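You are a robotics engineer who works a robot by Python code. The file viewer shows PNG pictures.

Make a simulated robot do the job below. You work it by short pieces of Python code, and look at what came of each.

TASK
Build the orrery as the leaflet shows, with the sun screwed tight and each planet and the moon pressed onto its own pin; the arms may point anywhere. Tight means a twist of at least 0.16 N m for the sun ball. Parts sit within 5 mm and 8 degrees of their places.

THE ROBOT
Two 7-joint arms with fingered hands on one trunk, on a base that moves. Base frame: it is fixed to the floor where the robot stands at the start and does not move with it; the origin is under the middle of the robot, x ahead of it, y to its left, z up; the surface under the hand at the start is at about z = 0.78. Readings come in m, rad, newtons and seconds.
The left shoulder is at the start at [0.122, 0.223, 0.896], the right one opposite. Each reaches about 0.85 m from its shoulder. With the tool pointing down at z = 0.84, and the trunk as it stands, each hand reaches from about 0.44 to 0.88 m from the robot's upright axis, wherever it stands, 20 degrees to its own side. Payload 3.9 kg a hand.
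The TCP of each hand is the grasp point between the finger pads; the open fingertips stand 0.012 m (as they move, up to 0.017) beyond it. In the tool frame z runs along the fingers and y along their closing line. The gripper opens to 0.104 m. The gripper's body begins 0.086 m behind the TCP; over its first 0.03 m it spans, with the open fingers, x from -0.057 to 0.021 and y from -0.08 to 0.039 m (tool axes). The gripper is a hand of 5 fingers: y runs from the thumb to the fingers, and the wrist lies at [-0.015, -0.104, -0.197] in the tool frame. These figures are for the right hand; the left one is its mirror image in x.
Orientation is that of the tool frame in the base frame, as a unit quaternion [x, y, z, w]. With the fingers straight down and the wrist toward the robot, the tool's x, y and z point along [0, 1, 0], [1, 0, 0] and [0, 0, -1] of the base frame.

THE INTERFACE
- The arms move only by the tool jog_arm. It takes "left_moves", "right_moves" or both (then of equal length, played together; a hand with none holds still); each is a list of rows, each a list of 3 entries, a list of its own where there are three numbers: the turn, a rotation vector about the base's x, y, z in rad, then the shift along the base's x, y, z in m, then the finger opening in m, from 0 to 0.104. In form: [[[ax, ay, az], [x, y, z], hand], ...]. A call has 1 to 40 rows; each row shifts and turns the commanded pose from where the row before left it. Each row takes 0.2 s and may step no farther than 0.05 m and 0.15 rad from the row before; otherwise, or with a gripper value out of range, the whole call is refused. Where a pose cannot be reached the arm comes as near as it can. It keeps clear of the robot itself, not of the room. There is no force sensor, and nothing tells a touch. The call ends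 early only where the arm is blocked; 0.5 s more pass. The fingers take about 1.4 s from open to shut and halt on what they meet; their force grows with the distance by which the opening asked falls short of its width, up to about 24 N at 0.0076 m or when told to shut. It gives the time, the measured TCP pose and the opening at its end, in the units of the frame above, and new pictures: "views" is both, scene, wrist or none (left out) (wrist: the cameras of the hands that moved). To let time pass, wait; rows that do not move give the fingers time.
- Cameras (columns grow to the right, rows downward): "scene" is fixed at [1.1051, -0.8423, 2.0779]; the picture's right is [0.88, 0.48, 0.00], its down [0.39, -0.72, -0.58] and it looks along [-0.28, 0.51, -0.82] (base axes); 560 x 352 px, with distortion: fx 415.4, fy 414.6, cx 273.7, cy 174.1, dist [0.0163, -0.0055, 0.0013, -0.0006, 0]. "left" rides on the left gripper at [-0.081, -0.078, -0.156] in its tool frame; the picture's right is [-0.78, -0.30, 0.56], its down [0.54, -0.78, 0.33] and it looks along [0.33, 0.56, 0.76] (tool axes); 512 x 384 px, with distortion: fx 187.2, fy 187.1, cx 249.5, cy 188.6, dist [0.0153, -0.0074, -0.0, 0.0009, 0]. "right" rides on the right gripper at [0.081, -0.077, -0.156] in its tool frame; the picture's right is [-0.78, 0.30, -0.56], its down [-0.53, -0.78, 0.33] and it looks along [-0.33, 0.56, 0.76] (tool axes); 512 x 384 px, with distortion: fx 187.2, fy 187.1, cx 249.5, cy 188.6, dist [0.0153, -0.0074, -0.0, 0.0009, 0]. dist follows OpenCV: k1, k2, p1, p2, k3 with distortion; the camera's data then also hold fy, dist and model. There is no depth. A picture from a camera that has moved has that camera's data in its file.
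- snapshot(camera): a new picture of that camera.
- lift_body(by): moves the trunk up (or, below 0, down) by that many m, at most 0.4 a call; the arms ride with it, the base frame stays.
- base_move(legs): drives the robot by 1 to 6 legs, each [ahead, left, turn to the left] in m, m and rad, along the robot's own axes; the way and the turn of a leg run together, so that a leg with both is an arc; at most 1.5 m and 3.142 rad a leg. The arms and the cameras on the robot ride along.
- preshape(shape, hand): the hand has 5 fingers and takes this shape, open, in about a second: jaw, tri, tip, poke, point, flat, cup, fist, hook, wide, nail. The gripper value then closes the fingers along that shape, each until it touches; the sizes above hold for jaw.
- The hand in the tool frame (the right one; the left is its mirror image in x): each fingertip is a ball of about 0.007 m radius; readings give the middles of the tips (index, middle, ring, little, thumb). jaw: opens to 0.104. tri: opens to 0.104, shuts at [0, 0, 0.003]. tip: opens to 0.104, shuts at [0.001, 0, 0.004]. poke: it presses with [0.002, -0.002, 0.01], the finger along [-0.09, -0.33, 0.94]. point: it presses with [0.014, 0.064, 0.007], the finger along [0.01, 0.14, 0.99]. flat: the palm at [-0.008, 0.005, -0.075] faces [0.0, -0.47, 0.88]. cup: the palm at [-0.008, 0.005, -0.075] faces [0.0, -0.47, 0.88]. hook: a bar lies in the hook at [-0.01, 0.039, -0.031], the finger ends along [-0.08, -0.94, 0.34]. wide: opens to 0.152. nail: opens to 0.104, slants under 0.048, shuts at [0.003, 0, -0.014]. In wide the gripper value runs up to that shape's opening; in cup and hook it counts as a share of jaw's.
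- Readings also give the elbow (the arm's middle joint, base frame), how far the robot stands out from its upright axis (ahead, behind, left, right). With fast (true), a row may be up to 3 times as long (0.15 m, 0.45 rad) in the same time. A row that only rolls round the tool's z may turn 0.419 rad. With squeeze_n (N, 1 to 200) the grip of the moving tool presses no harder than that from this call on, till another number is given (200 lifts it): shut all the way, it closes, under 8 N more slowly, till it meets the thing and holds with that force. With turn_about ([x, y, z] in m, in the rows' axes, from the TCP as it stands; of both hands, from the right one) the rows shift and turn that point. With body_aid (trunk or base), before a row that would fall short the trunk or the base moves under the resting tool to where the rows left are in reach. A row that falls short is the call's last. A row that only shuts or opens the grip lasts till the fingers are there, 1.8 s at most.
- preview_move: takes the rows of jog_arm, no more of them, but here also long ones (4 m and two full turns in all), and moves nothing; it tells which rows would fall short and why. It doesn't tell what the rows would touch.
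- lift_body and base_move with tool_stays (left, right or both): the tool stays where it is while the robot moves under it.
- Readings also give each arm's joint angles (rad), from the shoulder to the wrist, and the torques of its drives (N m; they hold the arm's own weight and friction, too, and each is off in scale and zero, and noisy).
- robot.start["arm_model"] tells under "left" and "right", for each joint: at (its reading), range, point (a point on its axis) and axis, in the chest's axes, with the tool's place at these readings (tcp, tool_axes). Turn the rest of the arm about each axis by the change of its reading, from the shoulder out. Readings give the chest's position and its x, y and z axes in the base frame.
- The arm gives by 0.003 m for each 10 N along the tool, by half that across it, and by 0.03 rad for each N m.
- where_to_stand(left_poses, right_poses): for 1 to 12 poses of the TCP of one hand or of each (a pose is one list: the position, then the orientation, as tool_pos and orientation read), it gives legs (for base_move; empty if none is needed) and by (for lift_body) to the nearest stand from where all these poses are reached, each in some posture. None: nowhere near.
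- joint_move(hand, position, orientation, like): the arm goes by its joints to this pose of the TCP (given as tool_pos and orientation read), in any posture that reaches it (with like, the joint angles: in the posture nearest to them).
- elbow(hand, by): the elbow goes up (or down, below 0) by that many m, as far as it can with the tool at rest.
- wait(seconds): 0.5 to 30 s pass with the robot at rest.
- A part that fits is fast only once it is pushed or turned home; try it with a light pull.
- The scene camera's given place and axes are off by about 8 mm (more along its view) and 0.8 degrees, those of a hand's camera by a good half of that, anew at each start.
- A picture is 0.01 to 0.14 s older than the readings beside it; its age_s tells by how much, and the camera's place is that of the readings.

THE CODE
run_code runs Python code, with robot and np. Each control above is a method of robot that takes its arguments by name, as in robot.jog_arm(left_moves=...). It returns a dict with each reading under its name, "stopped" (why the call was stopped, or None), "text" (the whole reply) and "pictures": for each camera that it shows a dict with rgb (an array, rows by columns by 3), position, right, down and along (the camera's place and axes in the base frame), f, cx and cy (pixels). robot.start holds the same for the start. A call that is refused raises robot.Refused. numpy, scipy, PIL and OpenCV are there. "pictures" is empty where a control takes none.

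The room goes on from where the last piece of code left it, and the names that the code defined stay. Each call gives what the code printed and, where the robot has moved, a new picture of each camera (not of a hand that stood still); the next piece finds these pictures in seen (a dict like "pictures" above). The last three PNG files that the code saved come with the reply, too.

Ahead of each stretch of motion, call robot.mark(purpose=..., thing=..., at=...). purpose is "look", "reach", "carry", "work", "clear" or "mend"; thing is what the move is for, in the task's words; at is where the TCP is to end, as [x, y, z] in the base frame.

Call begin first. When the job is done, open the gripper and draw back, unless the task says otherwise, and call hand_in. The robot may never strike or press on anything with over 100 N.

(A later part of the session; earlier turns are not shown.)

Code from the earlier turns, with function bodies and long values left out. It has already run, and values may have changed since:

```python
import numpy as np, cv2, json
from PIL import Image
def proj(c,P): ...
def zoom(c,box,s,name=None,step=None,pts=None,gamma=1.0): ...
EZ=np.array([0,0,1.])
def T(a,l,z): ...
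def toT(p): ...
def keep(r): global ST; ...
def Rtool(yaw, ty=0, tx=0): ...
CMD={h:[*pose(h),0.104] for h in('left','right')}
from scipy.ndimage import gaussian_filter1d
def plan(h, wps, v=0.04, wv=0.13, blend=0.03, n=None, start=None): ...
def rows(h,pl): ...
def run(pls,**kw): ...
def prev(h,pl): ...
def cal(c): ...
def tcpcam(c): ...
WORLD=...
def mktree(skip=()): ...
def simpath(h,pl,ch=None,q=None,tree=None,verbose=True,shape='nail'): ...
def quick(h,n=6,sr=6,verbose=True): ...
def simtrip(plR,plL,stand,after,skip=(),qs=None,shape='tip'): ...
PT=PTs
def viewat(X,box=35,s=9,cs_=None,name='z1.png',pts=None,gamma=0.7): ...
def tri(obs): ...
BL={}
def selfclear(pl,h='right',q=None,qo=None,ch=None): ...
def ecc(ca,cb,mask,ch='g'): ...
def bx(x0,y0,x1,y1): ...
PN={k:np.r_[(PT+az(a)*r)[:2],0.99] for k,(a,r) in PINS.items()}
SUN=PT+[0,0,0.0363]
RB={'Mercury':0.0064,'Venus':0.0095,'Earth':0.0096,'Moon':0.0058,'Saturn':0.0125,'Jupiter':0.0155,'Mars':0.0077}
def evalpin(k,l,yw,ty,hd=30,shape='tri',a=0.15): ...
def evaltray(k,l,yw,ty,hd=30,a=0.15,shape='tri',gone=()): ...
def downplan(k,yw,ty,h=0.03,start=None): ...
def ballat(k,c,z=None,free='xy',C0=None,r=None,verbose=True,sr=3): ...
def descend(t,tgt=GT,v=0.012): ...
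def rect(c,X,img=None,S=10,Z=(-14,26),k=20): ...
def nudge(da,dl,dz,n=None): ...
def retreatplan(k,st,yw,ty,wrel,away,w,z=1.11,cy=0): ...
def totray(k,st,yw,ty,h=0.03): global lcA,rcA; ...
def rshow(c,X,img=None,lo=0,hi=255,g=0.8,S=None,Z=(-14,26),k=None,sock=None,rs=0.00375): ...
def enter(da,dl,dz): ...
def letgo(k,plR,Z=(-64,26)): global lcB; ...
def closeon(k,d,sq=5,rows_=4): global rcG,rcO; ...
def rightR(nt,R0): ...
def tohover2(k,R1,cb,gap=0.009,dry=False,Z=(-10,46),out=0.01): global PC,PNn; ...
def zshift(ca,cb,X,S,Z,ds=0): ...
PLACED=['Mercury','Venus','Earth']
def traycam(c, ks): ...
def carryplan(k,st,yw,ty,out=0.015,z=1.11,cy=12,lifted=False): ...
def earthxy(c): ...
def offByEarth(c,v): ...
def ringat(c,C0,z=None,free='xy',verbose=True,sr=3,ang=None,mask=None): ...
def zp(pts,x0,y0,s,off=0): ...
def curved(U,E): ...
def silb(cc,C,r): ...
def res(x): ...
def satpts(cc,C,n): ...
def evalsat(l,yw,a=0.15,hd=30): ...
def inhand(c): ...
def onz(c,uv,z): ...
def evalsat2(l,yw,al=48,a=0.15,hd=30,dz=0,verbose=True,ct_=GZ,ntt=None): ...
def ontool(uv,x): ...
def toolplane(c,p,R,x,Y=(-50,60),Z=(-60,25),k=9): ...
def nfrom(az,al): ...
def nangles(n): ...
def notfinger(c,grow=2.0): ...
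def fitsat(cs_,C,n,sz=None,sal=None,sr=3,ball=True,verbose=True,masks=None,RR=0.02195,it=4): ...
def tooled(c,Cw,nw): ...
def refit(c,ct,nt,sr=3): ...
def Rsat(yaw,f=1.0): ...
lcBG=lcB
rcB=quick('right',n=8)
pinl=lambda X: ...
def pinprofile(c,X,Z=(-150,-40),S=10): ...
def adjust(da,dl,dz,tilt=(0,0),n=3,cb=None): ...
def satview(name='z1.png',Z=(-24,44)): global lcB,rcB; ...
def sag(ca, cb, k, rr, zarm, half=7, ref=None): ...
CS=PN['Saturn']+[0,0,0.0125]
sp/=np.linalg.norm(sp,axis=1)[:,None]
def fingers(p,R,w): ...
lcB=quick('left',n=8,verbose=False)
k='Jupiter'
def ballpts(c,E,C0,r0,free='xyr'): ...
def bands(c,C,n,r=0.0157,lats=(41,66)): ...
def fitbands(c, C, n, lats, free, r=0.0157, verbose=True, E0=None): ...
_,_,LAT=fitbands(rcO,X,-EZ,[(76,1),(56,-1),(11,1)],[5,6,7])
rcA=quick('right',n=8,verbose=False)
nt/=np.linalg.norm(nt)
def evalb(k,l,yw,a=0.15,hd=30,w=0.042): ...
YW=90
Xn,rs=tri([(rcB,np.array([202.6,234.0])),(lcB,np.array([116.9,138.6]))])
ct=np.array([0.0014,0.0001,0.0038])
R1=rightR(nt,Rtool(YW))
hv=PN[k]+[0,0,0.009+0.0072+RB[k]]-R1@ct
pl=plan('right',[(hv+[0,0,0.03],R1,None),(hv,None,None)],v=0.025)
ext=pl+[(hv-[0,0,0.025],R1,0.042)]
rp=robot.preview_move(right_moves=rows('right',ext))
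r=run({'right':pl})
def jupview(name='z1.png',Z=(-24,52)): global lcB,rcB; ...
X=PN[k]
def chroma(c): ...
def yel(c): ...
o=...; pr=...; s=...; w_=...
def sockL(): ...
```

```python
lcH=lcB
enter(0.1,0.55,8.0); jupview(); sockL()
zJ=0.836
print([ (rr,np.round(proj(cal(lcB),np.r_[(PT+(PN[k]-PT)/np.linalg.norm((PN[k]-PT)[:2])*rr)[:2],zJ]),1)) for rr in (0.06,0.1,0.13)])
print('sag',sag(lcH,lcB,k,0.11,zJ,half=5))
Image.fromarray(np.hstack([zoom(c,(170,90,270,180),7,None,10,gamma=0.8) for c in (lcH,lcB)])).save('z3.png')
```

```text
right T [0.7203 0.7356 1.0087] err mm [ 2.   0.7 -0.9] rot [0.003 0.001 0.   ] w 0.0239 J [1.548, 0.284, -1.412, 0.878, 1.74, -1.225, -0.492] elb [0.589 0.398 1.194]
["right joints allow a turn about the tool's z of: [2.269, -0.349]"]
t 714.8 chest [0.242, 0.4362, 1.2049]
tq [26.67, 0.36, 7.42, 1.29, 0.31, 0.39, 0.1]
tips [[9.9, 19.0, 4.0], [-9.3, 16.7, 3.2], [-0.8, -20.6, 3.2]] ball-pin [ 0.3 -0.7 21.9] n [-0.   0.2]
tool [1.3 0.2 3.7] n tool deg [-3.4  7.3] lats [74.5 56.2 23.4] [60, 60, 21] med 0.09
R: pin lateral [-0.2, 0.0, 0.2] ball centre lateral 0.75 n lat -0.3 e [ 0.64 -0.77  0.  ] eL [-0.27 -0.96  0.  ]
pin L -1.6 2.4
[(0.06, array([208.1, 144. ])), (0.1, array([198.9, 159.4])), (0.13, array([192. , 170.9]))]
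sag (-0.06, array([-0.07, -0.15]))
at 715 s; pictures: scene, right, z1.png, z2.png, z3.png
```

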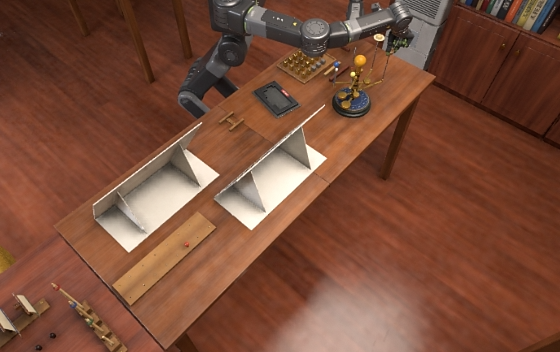

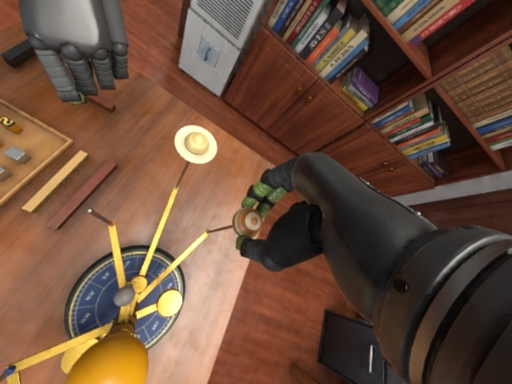

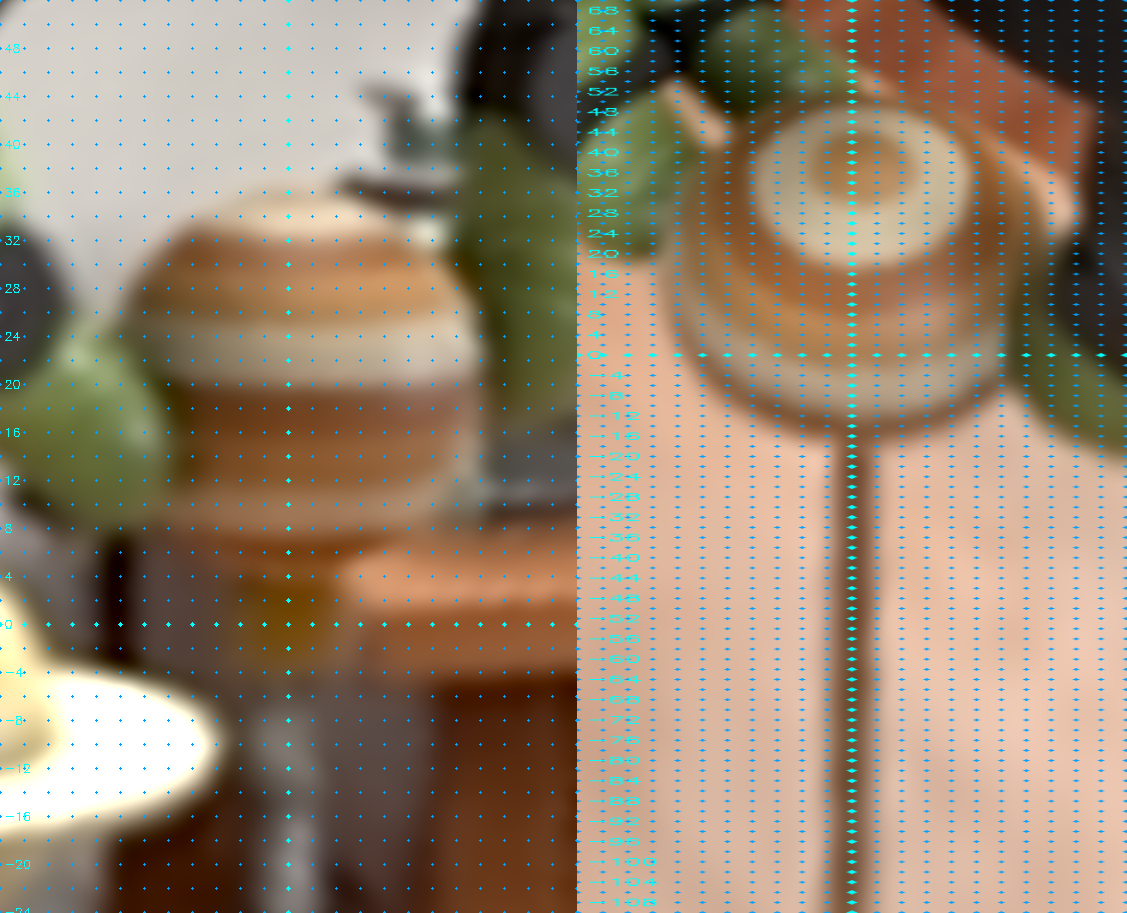

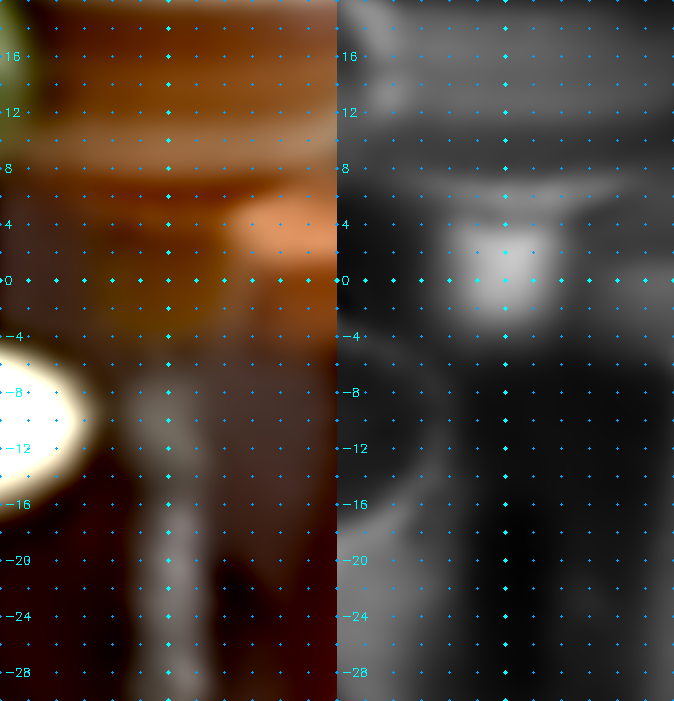

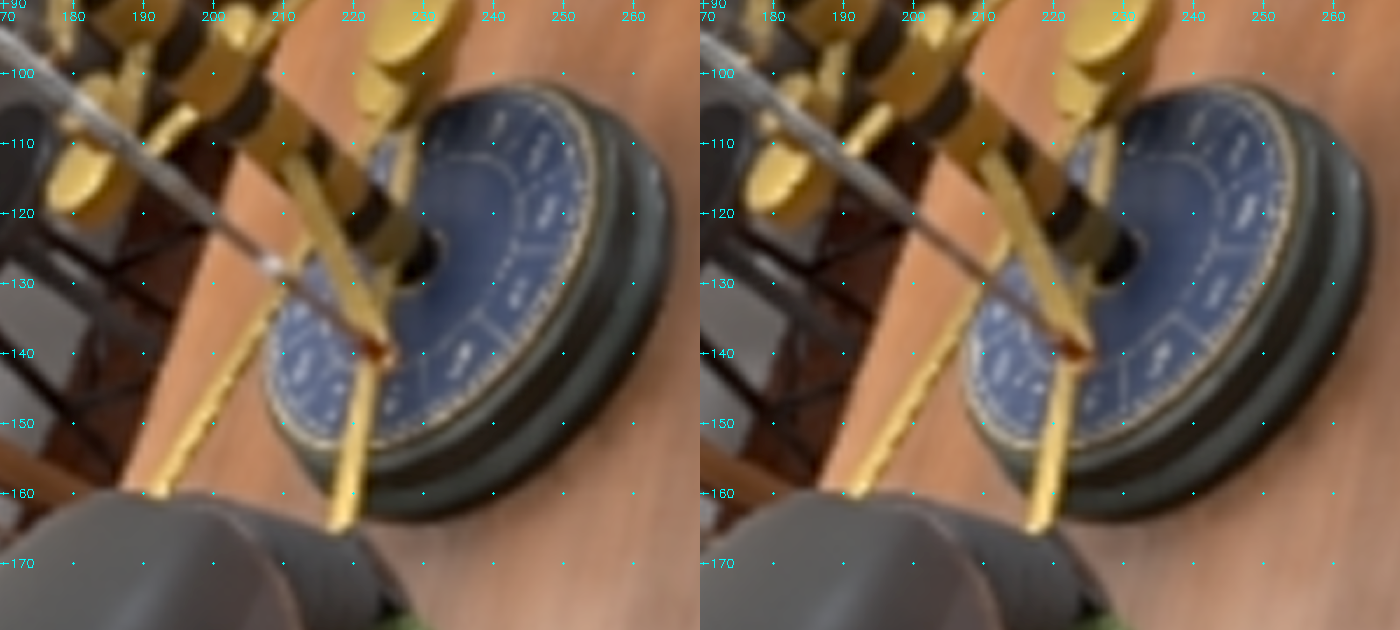

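```python
zJ=0.851; print(np.round(proj(cal(lcB),np.r_[(PT+(PN[k]-PT)/np.linalg.norm((PN[k]-PT)[:2])*0.09)[:2],zJ]),1),sag(lcH,lcB,k,0.09,zJ,half=5))
robot.mark(purpose='work',thing=k,at=[float(x) for x in CMD['right'][0]-[0,0,0.008]])
nudge(0,0.2,-8.0,5); jupview(); print('sag',sag(lcH,lcB,k,0.09,zJ,half=5)); lcP=lcB
print('ball dz',zshift(lcH,{**lcB},PN[k]+[0,0,0],10,(10,14)) )
```

```text
[196.  152.2] (-0.13, array([-0.07, -0.15]))
right T [0.7197 0.736  1.0015] err mm [ 1.4  1.  -0.1] rot [0.003 0.001 0.   ] w 0.0244 J [1.536, 0.283, -1.41, 0.874, 1.735, -1.215, -0.497] elb [0.592 0.398 1.191]
["right joints allow a turn about the tool's z of: [2.269, -0.349]"]
t 716.3 chest [0.2418, 0.4362, 1.205]
tq [25.2, 0.98, 6.87, 1.38, 0.2, 0.27, 0.01]
tips [[9.9, 19.0, 4.0], [-9.3, 16.7, 3.2], [1.2, -19.1, 2.9]] ball-pin [ 0.3  0.4 14.2] n [0.  0.2]
tool [1.3 1.  3.3] n tool deg [-3.9 10.5] lats [74.5 56.2 23.4] [60, 60, 20] med 0.10
R: pin lateral [-1.7, -1.7, -1.8] ball centre lateral -0.81 n lat -2.4 e [ 0.64 -0.77  0.  ] eL [-0.27 -0.96  0.  ]
sag (2.53, array([-0.  , -0.01]))
ball dz (np.float64(4.07), np.float64(1.67), 0.01)
at 716 s; pictures: scene, right, z1.png
```

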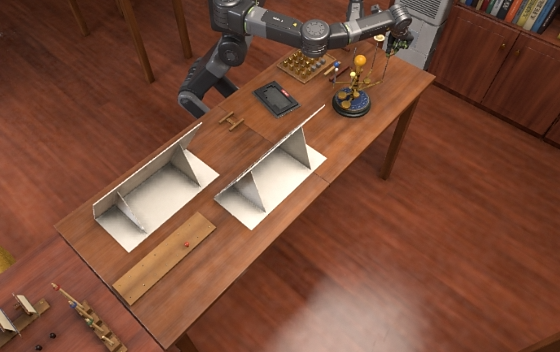

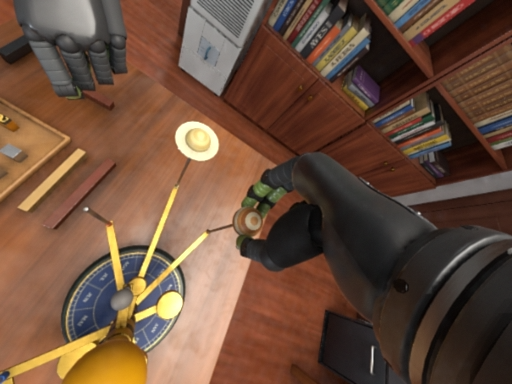

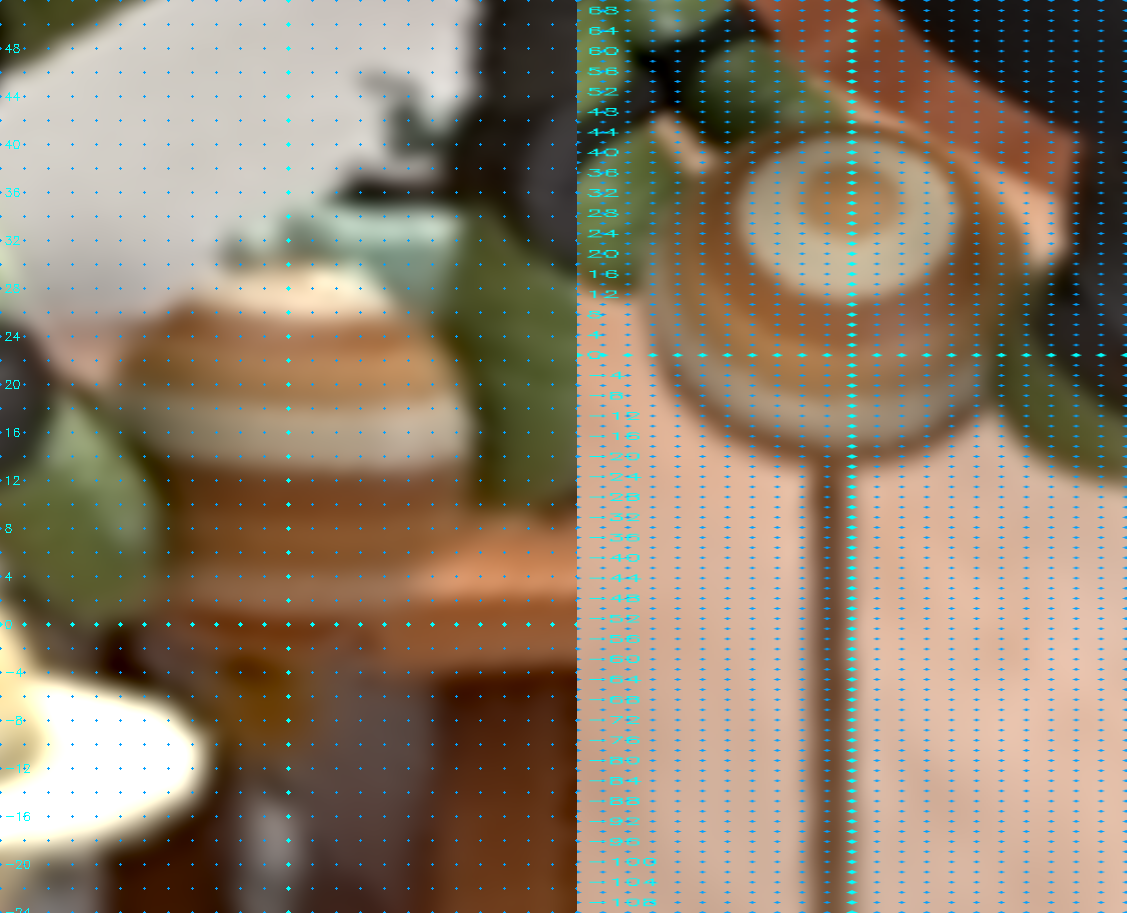

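```python
def rel(ca,cb,X,h=10,ref=(330,100,480,220)):
    u=np.round(proj(cal(ca),X)).astype(int); f,_=ecc(ca,cb,bx(u[0]-h,u[1]-h,u[0]+h,u[1]+h)); return np.round(f[:2],2)
def report(ca,cb):
    print('sun',rel(ca,cb,SUN,14),'saturn',rel(ca,cb,CS,14),'dial',rel(ca,cb,np.r_[PT[:2],0.81]+T(-0.04,0,0),12),'type tray',np.round(ecc(ca,cb,bx(340,90,480,220))[0][:2],2),'typewriter',np.round(ecc(ca,cb,bx(105,85,130,105))[0][:2],2))
report(lcH,lcB)
```

```text
sun [-0.    0.04] saturn [0.57 1.61] dial [ 0. -0.] type tray [-0.05 -0.03] typewriter [0.01 0.01]
at 716 s; pictures: none, as the robot has not moved
```

```python
nudge(0.3,1.0,-3.0,3); jupview(); print('sag',sag(lcH,lcB,k,0.09,zJ,half=5)); lcP2=lcB; report(lcH,lcB)
```

```text
right T [0.7211 0.7368 0.9987] err mm [2.6 0.7 0.1] rot [0.003 0.001 0.   ] w 0.0223 J [1.531, 0.279, -1.41, 0.869, 1.731, -1.211, -0.501] elb [0.588 0.402 1.187]
["right joints allow a turn about the tool's z of: [2.269, -0.349]"]
t 717.2 chest [0.2418, 0.4362, 1.205]
tq [23.39, 1.05, 6.15, 1.31, 0.2, 0.21, 0.08]
tips [[9.1, 17.4, 4.1], [-7.7, 16.0, 3.0], [-0.1, -18.1, 1.8]] ball-pin [ 0.4  1.3 11.8] n [0.  0.2]
tool [1.  1.4 2.9] n tool deg [-3.4 11.8] lats [74.5 56.2 23.4] [60, 60, 21] med 0.10
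R: pin lateral [-2.1, -2.2, -2.4] ball centre lateral -1.64 n lat -3.7 e [ 0.63 -0.78  0.  ] eL [-0.27 -0.96  0.  ]
sag (3.63, array([-0.  ,  0.03]))
sun [-0.    0.06] saturn [0.79 1.75] dial [ 0. -0.] type tray [-0.03  0.03] typewriter [0.   0.09]
at 717 s; pictures: scene, z1.png
```

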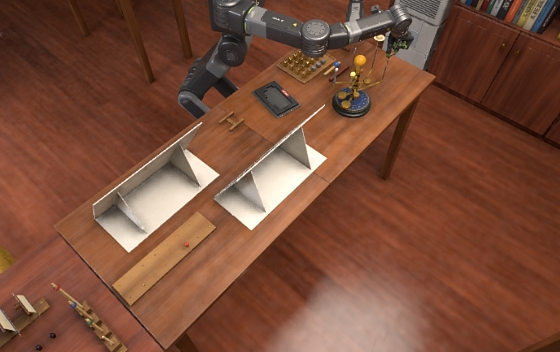

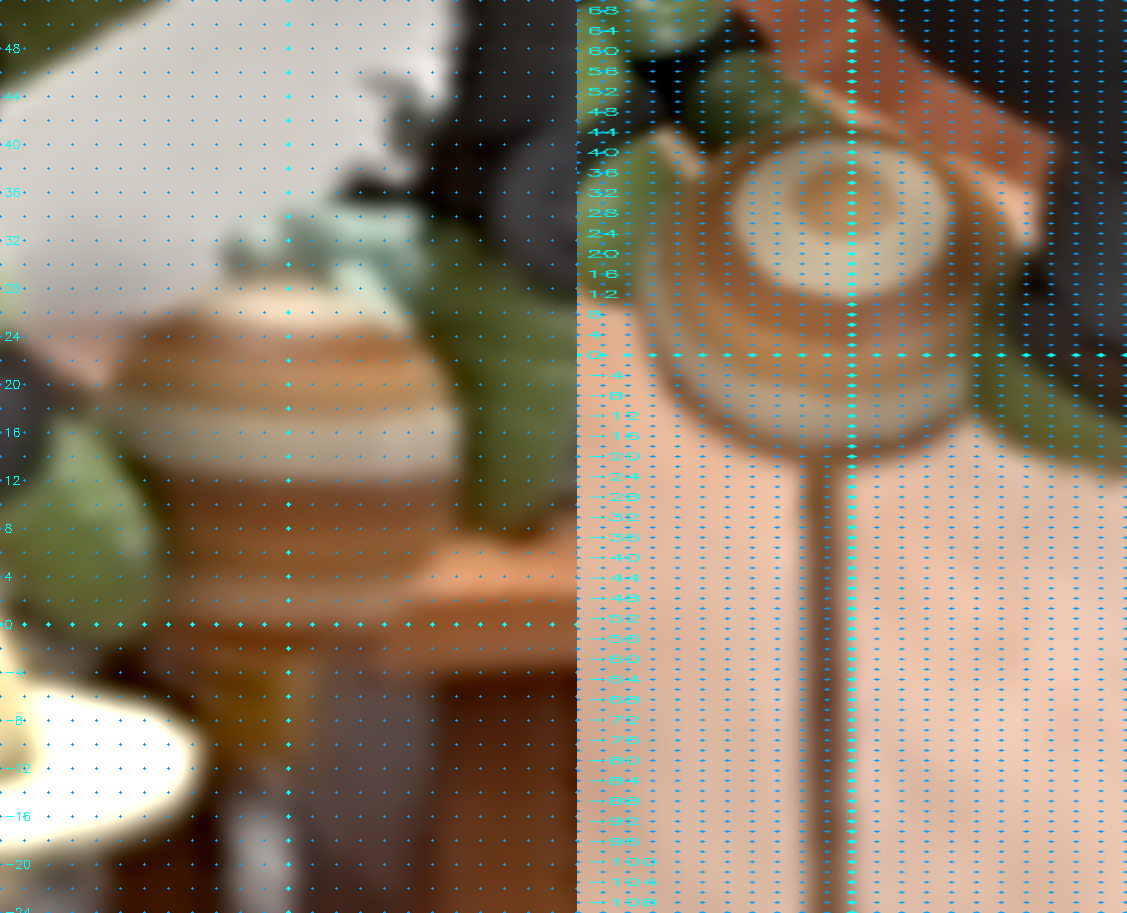

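```python
nudge(-0.3,-1.0,9.5,5); jupview(); print('sag',sag(lcH,lcB,k,0.09,zJ,half=5)); report(lcH,lcB)
```

```text
right T [0.7208 0.7345 1.0069] err mm [ 2.5 -0.6 -1.2] rot [0.001 0.001 0.   ] w 0.0187 J [1.541, 0.29, -1.405, 0.885, 1.731, -1.227, -0.49] elb [0.595 0.394 1.195]
["right joints allow a turn about the tool's z of: [2.269, -0.349]"]
t 718.4 chest [0.242, 0.4358, 1.2049]
tq [28.47, -0.15, 9.41, 1.91, 0.42, 0.78, 0.04]
tips [[9.0, 16.5, 3.7], [-9.2, 14.0, 2.9], [-0.4, -17.2, 3.4]] ball-pin [ 0.3 -1.3 18.4] n [0.1 0. ]
tool [2.8 1.3 3.9] n tool deg [-3.8  8.1] lats [74.5 56.2 23.4] [60, 60, 19] med 0.10
R: pin lateral [-2.3, -1.8, -1.5] ball centre lateral -0.60 n lat -0.4 e [ 0.64 -0.77  0.  ] eL [-0.27 -0.96  0.  ]
sag (-0.57, array([0.  , 0.14]))
sun [-0.    0.07] saturn [0.52 0.89] dial [-0.    0.04] type tray [0.06 0.2 ] typewriter [-0.    0.02]
at 718 s; pictures: scene, right, z1.png
```

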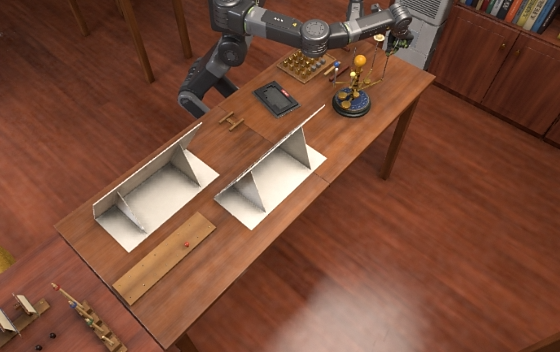

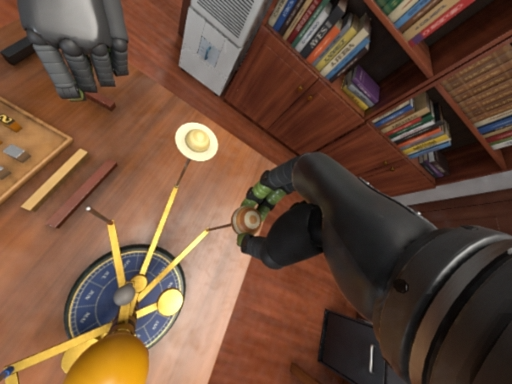

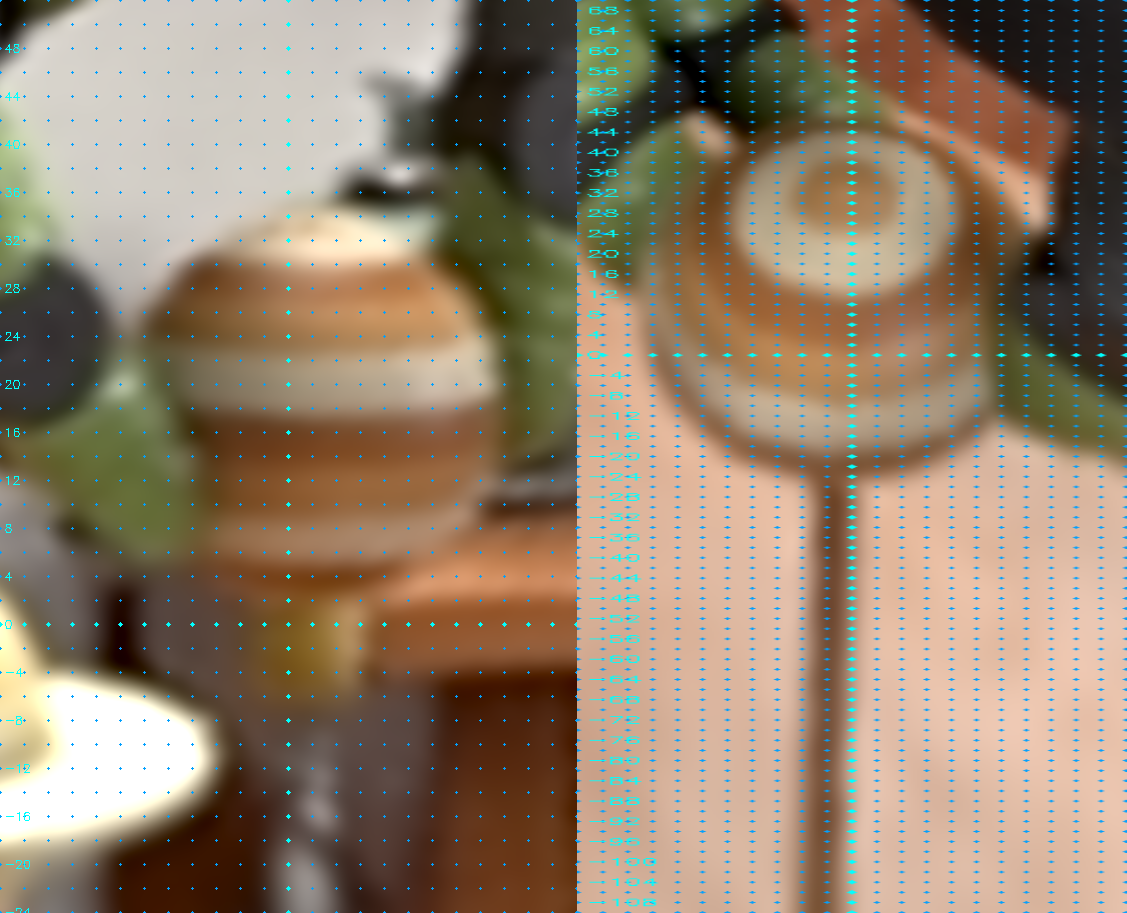

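```python
PLACED.append('Jupiter'); CJ=PN['Jupiter']+[0,0,0.0157]; WORLD['bJupiter']=CJ+sp*0.0157; OT=mktree()
for l in (-0.16,-0.21):
    for yw_ in (15,30,40): evaltray('Mars',l,yw_,0)
for l in (0.40,0.44,0.47):
    for yw_,ty_ in ((45,0),(60,0),(75,0),(90,0),(75,-12),(90,-12)): evalpin('Mars',l,yw_,ty_)
st=(0.15,-0.20,30); yw=32; ty=0
p,R,w=CMD['right']; sv=list(CMD['right']); CMD['right'][0]=p-[0,0,0.002]
plR=[(p-[0,0,0.002],R,0.0)]+retreatplan('Mars',st,yw,ty,0.046,EZ*0.05,0.026,cy=20); CMD['right']=sv
prev('right',plR); selfclear(plR); simpath('right',plR[1:],tree=mktree(('bJupiter','pinJupiter')),shape='tri')
_=simtrip(plR[6:],None,st,{'right':downplan('Mars',yw,ty,0.0)},skip=('mars',),shape='tri')
for q in plR: print(np.round(toT(q[0]),3),end=' ')
```

```text
Mars l -0.16 yaw 15 ty 0 ik 0.0000 lim 0.40 j4 {'fore': 12, 'wrist': 32, 'tips': 30, 'curl': 56} Lclear 129 [ 1.26  1.41 -1.96  2.12  0.31 -0.86  1.61]
Mars l -0.16 yaw 30 ty 0 ik 0.0000 lim 0.44 j4 {'fore': 17, 'wrist': 44, 'tips': 34, 'curl': 56} Lclear 129 [ 1.26  1.46 -1.95  2.07  0.37 -0.62  1.3 ]
Mars l -0.16 yaw 40 ty 0 ik 0.0000 lim 0.49 j4 {'fore': 24, 'wrist': 56, 'tips': 37, 'curl': 56, 'cam': 58} Lclear 129 [ 1.25  1.48 -1.93  2.02  0.52 -0.47  1.02]
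Mars l -0.21 yaw 15 ty 0 ik 0.0000 lim 0.41 j4 {'fore': 21, 'wrist': 32, 'tips': 30, 'curl': 56} Lclear 122 [ 1.22  1.26 -1.89  2.1   0.34 -0.99  1.64]
Mars l -0.21 yaw 30 ty 0 ik 0.0000 lim 0.44 j4 {'fore': 26, 'wrist': 44, 'tips': 34, 'curl': 56} Lclear 122 [ 1.2   1.33 -1.85  2.07  0.38 -0.75  1.35]
Mars l -0.21 yaw 40 ty 0 ik 0.0000 lim 0.48 j4 {'fore': 33, 'wrist': 56, 'tips': 37, 'curl': 56, 'cam': 58} Lclear 122 [ 1.18  1.35 -1.82  2.03  0.49 -0.6   1.1 ]
Mars l 0.4 yaw 45 ty 0 ik 0.0000 lim 0.71 {'curl': 42} self 79 | L az 166 el 19 d 0.26 uv [142. 153.] stereo 40 vis L 9.7 R 3.4 Lclear 89
Mars l 0.4 yaw 60 ty 0 ik 0.0000 lim 0.77 {'curl': 43} self 74 | L az 166 el 19 d 0.26 uv [142. 153.] stereo 44 vis L 11.7 R 3.4 Lclear 89
Mars l 0.4 yaw 75 ty 0 ik 0.0000 lim 0.80 {'curl': 48} self 69 | L az 166 el 19 d 0.26 uv [142. 153.] stereo 50 vis L 9.8 R 3.4 Lclear 89
Mars l 0.4 yaw 90 ty 0 ik 0.0000 lim 0.80 {'tips': 48} self 63 | L az 166 el 19 d 0.26 uv [142. 153.] stereo 57 vis L 7.0 R 3.4 Lclear 89
Mars l 0.4 yaw 75 ty -12 ik 0.0000 lim 0.75 {} self 64 | L az 166 el 19 d 0.26 uv [142. 153.] stereo 40 vis L 8.7 R 5.3 Lclear 89
Mars l 0.4 yaw 90 ty -12 ik 0.0000 lim 0.79 {'tips': 49} self 56 | L az 166 el 19 d 0.26 uv [142. 153.] stereo 49 vis L 5.9 R 5.3 Lclear 89
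Mars l 0.44 yaw 45 ty 0 ik 0.0000 lim 0.73 {'curl': 42} self 102 | L az 157 el 18 d 0.28 uv [154. 124.] stereo 42 vis L 11.0 R 3.4 Lclear 91
Mars l 0.44 yaw 60 ty 0 ik 0.0000 lim 0.75 {'curl': 43} self 96 | L az 157 el 18 d 0.28 uv [154. 124.] stereo 48 vis L 10.9 R 3.4 Lclear 91
Mars l 0.44 yaw 75 ty 0 ik 0.0000 lim 0.80 {'curl': 48} self 90 | L az 157 el 18 d 0.28 uv [154. 124.] stereo 54 vis L 8.4 R 3.4 Lclear 91
Mars l 0.44 yaw 90 ty 0 ik 0.0000 lim 0.89 {'tips': 48} self 84 | L az 157 el 18 d 0.28 uv [154. 124.] stereo 62 vis L 5.5 R 3.4 Lclear 91
Mars l 0.44 yaw 75 ty -12 ik 0.0000 lim 0.72 {} self 82 | L az 157 el 18 d 0.28 uv [154. 124.] stereo 46 vis L 7.3 R 5.3 Lclear 91
Mars l 0.44 yaw 90 ty -12 ik 0.0000 lim 0.76 {'tips': 49} self 76 | L az 157 el 18 d 0.28 uv [154. 124.] stereo 55 vis L 4.3 R 5.3 Lclear 91
Mars l 0.47 yaw 45 ty 0 ik 0.0000 lim 0.63 {'curl': 42} self 122 | L az 151 el 17 d 0.29 uv [162. 104.] stereo 45 vis L 11.8 R 3.4 Lclear 95
Mars l 0.47 yaw 60 ty 0 ik 0.0000 lim 0.65 {'curl': 43} self 116 | L az 151 el 17 d 0.29 uv [162. 104.] stereo 51 vis L 10.1 R 3.4 Lclear 95
Mars l 0.47 yaw 75 ty 0 ik 0.0000 lim 0.71 {'curl': 48} self 110 | L az 151 el 17 d 0.29 uv [162. 104.] stereo 58 vis L 7.5 R 3.4 Lclear 95
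Mars l 0.47 yaw 90 ty 0 ik 0.0000 lim 0.80 {'tips': 48} self 104 | L az 151 el 17 d 0.29 uv [162. 104.] stereo 66 vis L 4.6 R 3.4 Lclear 95
Mars l 0.47 yaw 75 ty -12 ik 0.0000 lim 0.63 {} self 101 | L az 151 el 17 d 0.29 uv [162. 104.] stereo 50 vis L 6.3 R 5.3 Lclear 95
Mars l 0.47 yaw 90 ty -12 ik 0.0000 lim 0.67 {'tips': 49} self 97 | L az 151 el 17 d 0.29 uv [162. 104.] stereo 59 vis L 3.3 R 5.3 Lclear 95
every row is in reach
self (0.191, 'tips', 'body', array([0.72, 0.74, 1.01]))
sim right 16 err 0.0002 lim 0.48(j4) tips:50 [ 1.69  1.49 -1.33  2.04  1.62 -1.24  0.19] [0.473 0.043 1.214]
sim right 11 err 0.0002 lim 0.48(j4) tips:48 [ 1.69  1.49 -1.33  2.04  1.62 -1.24  0.19] [0.473 0.043 1.214]
drive right tips:78 curl:95 tcp [ 0.675 -0.303  1.11 ]
drive left tips:96 curl:63 body:68 tcp [0.456 0.14  0.911]
sim right 10 err 0.0000 lim 0.33(j4) fore:24 wrist:44 tips:32 curl:56 thenar:70 roll:74 cam:46 [ 1.12  1.36 -1.77  2.06  0.41 -0.7   1.27] [ 0.495 -0.62   1.162]
[0.718 0.735 1.006] [0.718 0.735 1.006] [0.718 0.735 1.011] [0.718 0.735 1.024] [0.718 0.735 1.044] [0.718 0.732 1.058] [0.716 0.715 1.078] [0.712 0.682 1.092] [0.709 0.647 1.1  ] [0.704 0.611 1.102] [0.7   0.574 1.103] [0.696 0.537 1.104] [0.692 0.501 1.106] [0.688 0.464 1.107] [0.684 0.427 1.108] [0.681 0.396 1.109] [0.679 0.379 1.11 ]
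at 718 s; pictures: scene
```

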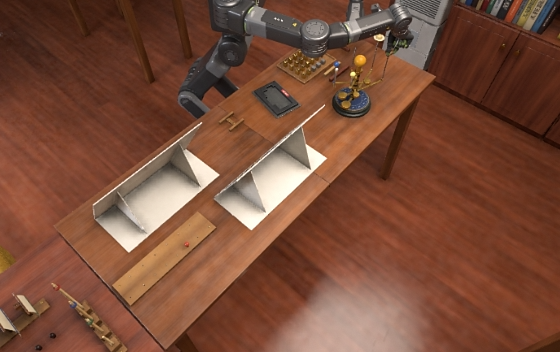

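```python
st=(0.15,-0.21,30); yw=38
p,R,w=CMD['right']; sv=list(CMD['right']); CMD['right'][0]=p-[0,0,0.002]
plR=[(p-[0,0,0.002],R,0.0)]+retreatplan('Mars',st,yw,ty,0.046,EZ*0.05,0.026,cy=14); CMD['right']=sv
rp=robot.preview_move(right_moves=rows('right',plR)); assert 'every row is in reach' in rp['text']
robot.mark(purpose='clear',thing='Jupiter',at=[float(x) for x in plR[-1][0]])
r=run({'right':plR}); assert not r['stopped']
lcB=quick('left',n=8,verbose=False); rcB=quick('right',n=8); report(lcBG,lcB); print(sag(lcH,lcB,'Jupiter',0.09,zJ,half=5))
Image.fromarray(np.hstack([rshow(c,PN['Jupiter'],None,10,220,S=24,Z=(-30,38),k=11) for c in (lcBG,lcB)])).save('z1.png')
```

```text
right T [0.6814 0.3897 1.1108] err mm [2.5 0.3 0.8] rot [0.005 0.002 0.005] w 0.0263 J [1.679, 1.461, -1.312, 2.033, 1.609, -1.239, 0.215] elb [0.482 0.048 1.213]
["right joints allow a turn about the tool's z of: [2.793, -2.967]"]
t 724.1 chest [0.2415, 0.4331, 1.2044]
loc 49 med 0.06 [-0.4  0.5  1.  -0.7  0.6  0.7]
sun [0.9  0.37] saturn [-0.01  1.18] dial [-0.    0.22] type tray [0.15 1.15] typewriter [-0.16  0.03]
(1.22, array([-0.24,  0.94]))
at 724 s; pictures: scene, right, z1.png
```

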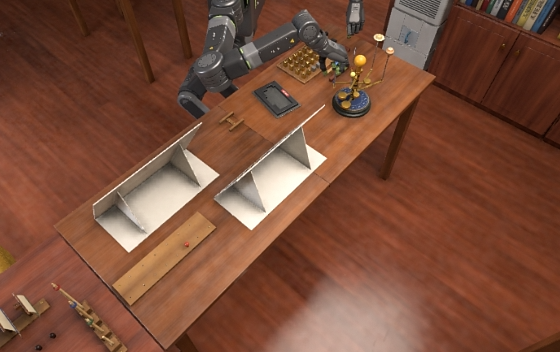

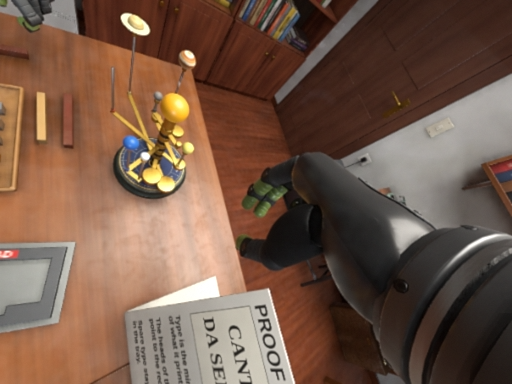

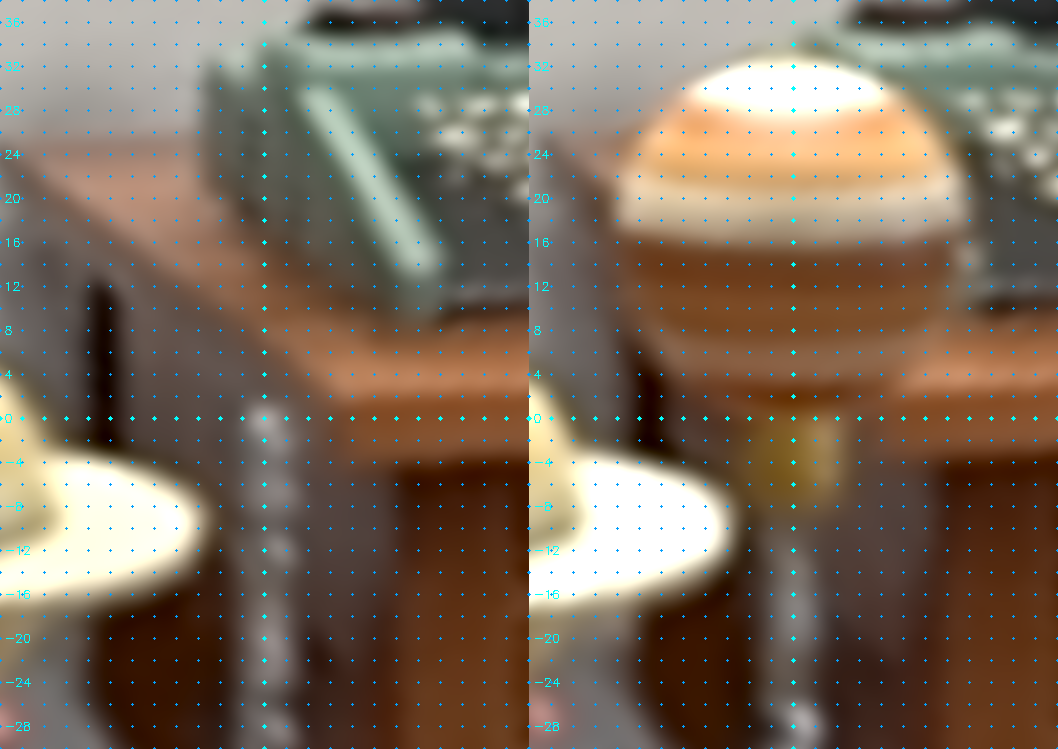

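```python
rcJ,lcJ=rcB,lcB
k='Mars'; totray(k,st,yw,ty)
X,t=ballat(k,rcA); print(np.round(1000*rcA['tips'][[0,1,4]],1).tolist())
```

```text
leg [-0.35  -0.605  0.011] now [ 0.1507 -0.211   0.    ] hd 29.9 None
left [0.4604 0.126  0.9116] err [ 6.7 -6.3  1.6] [-0.005  0.003  0.002] 0.03
right [ 0.6808 -0.3081  1.1107] err [ 4.8 -3.2  0.7] [ 0.006 -0.001  0.011] 0.0263
t 728.4 chest [0.0745, -0.2512, 1.204]
loc 142 med 0.05 [-1.6 -0.8 -0.2 -2.   2.8 -0. ]
sim right 9 err 0.0000 lim 0.35(j4) fore:38 wrist:46 tips:50 roll:76 cam:39 [ 1.16  1.39 -1.71  2.11  0.57 -0.71  1.06] [ 0.497 -0.64   1.168]
right T [ 0.6511 -0.3035  0.8406] err mm [ 0.8 -0.2  2.8] rot [0.004 0.007 0.003] w 0.0263 J [1.164, 1.396, -1.703, 2.112, 0.599, -0.703, 1.04] elb [ 0.499 -0.639  1.169]
["right joints allow a turn about the tool's z of: [2.269, -0.349]"]
t 730.6 chest [0.0756, -0.2508, 1.2037]
ball [ 0.6505 -0.3035  0.8043] r 0.0076 n [72] med 0.10
in tool [-0.7  0.8 34.6] world-tcp [  0.8   0.  -34.6]
[[8.8, 19.3, 4.1], [-9.6, 20.4, 4.6], [-0.1, -20.8, 2.9]]
at 731 s; pictures: scene, right, left, z1.png
```

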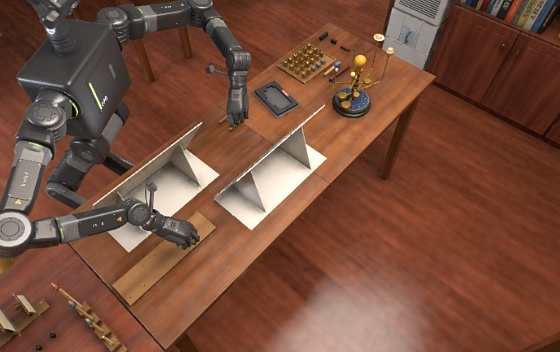

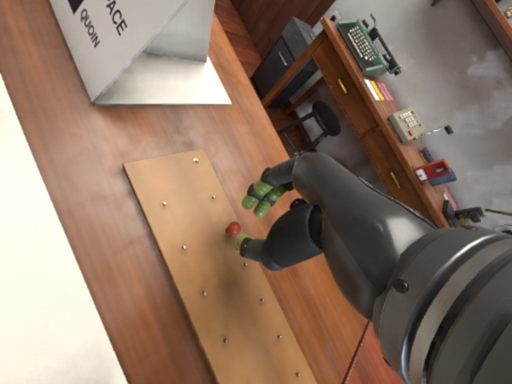

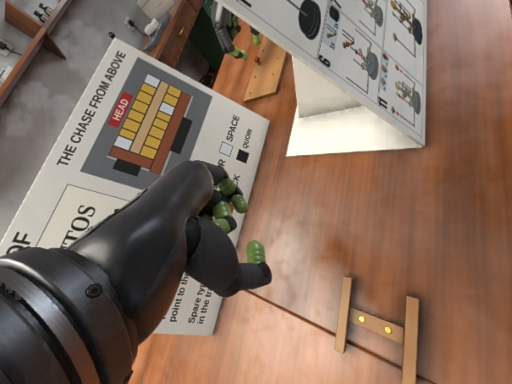

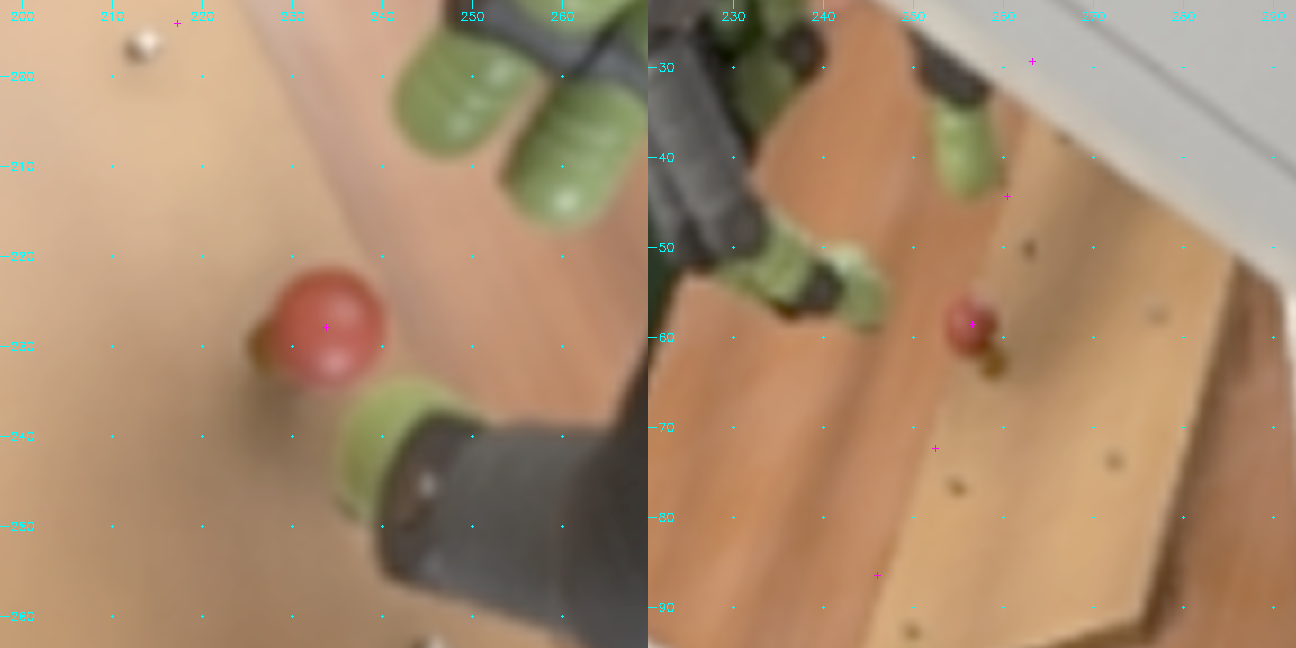

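```python
GM=np.array([0.0002,0.0016,0.0040])
r=descend(t,GM); assert not r['stopped']
rcA=quick('right',n=8); lcA=quick('left',n=8,verbose=False); X,t=ballat(k,rcA); print(np.round(1000*rcA['tips'][[0,1,4]],1).tolist())
viewat(X,28,11,cs_=[rcA,lcA],pts=X[None])
```

```text
right T [ 0.6522 -0.3049  0.8092] err mm [ 1.9 -0.4  2. ] rot [0.001 0.009 0.005] w 0.0263 J [1.091, 1.354, -1.712, 2.053, 0.492, -0.656, 1.117] elb [ 0.504 -0.633  1.158]
["right joints allow a turn about the tool's z of: [2.269, -0.349]"]
t 732.1 chest [0.0757, -0.2507, 1.2037]
few 1
ball [ 0.6506 -0.3046  0.8043] r 0.0076 n [72] med 0.10
in tool [0.4 0.9 3.3] world-tcp [ 0.4  0.9 -3.3]
[[8.8, 19.3, 4.1], [-9.6, 20.4, 4.6], [-0.1, -20.8, 2.9]]
at 732 s; pictures: scene, right, z1.png
```

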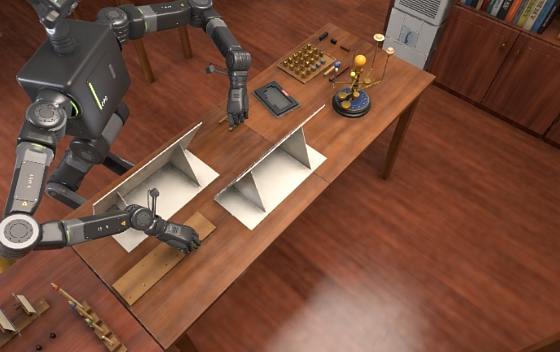

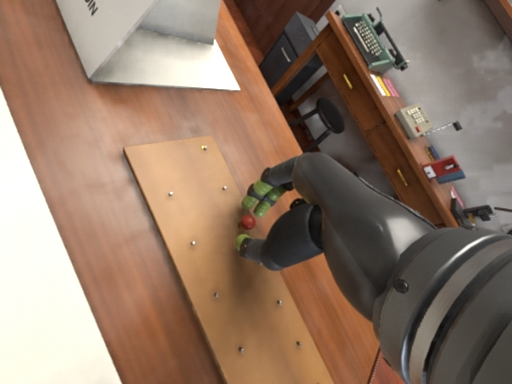

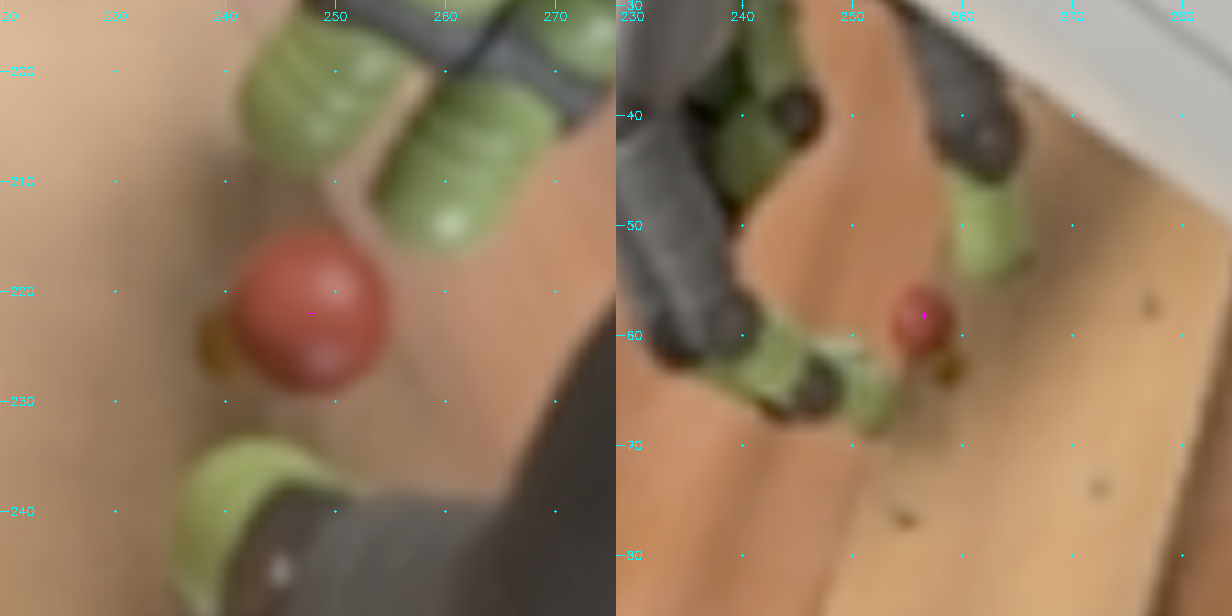

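```python
closeon(k,np.array([0.0002,-0.0006,-0.0003]),4.5,4)
lcG=quick('left',n=8,verbose=False)
Image.fromarray(np.hstack([rshow(c,BL['mars'][0],None,10,230,S=24,Z=(-24,20),k=12) for c in (lcA,lcG)])).save('z2.png')
```

```text
right T [ 0.651  -0.3042  0.809 ] err mm [1.4 0.5 1.5] rot [0.001 0.009 0.004] w 0.0053 J [1.089, 1.354, -1.712, 2.054, 0.487, -0.656, 1.121] elb [ 0.504 -0.633  1.158]
["right joints allow a turn about the tool's z of: [2.269, -0.349]"]
t 734.3 chest [0.0756, -0.2506, 1.2037]
few 1
ball [ 0.6496 -0.3043  0.8043] r 0.0074 n [65] med 0.19
in tool [-0.   0.9  2.5] world-tcp [ 0.7  0.6 -2.5]
[[9.1, 10.1, 4.9], [-9.3, 8.6, 3.6], [0.3, -13.5, 3.4]]
at 734 s; pictures: scene, right, z1.png, z2.png
```

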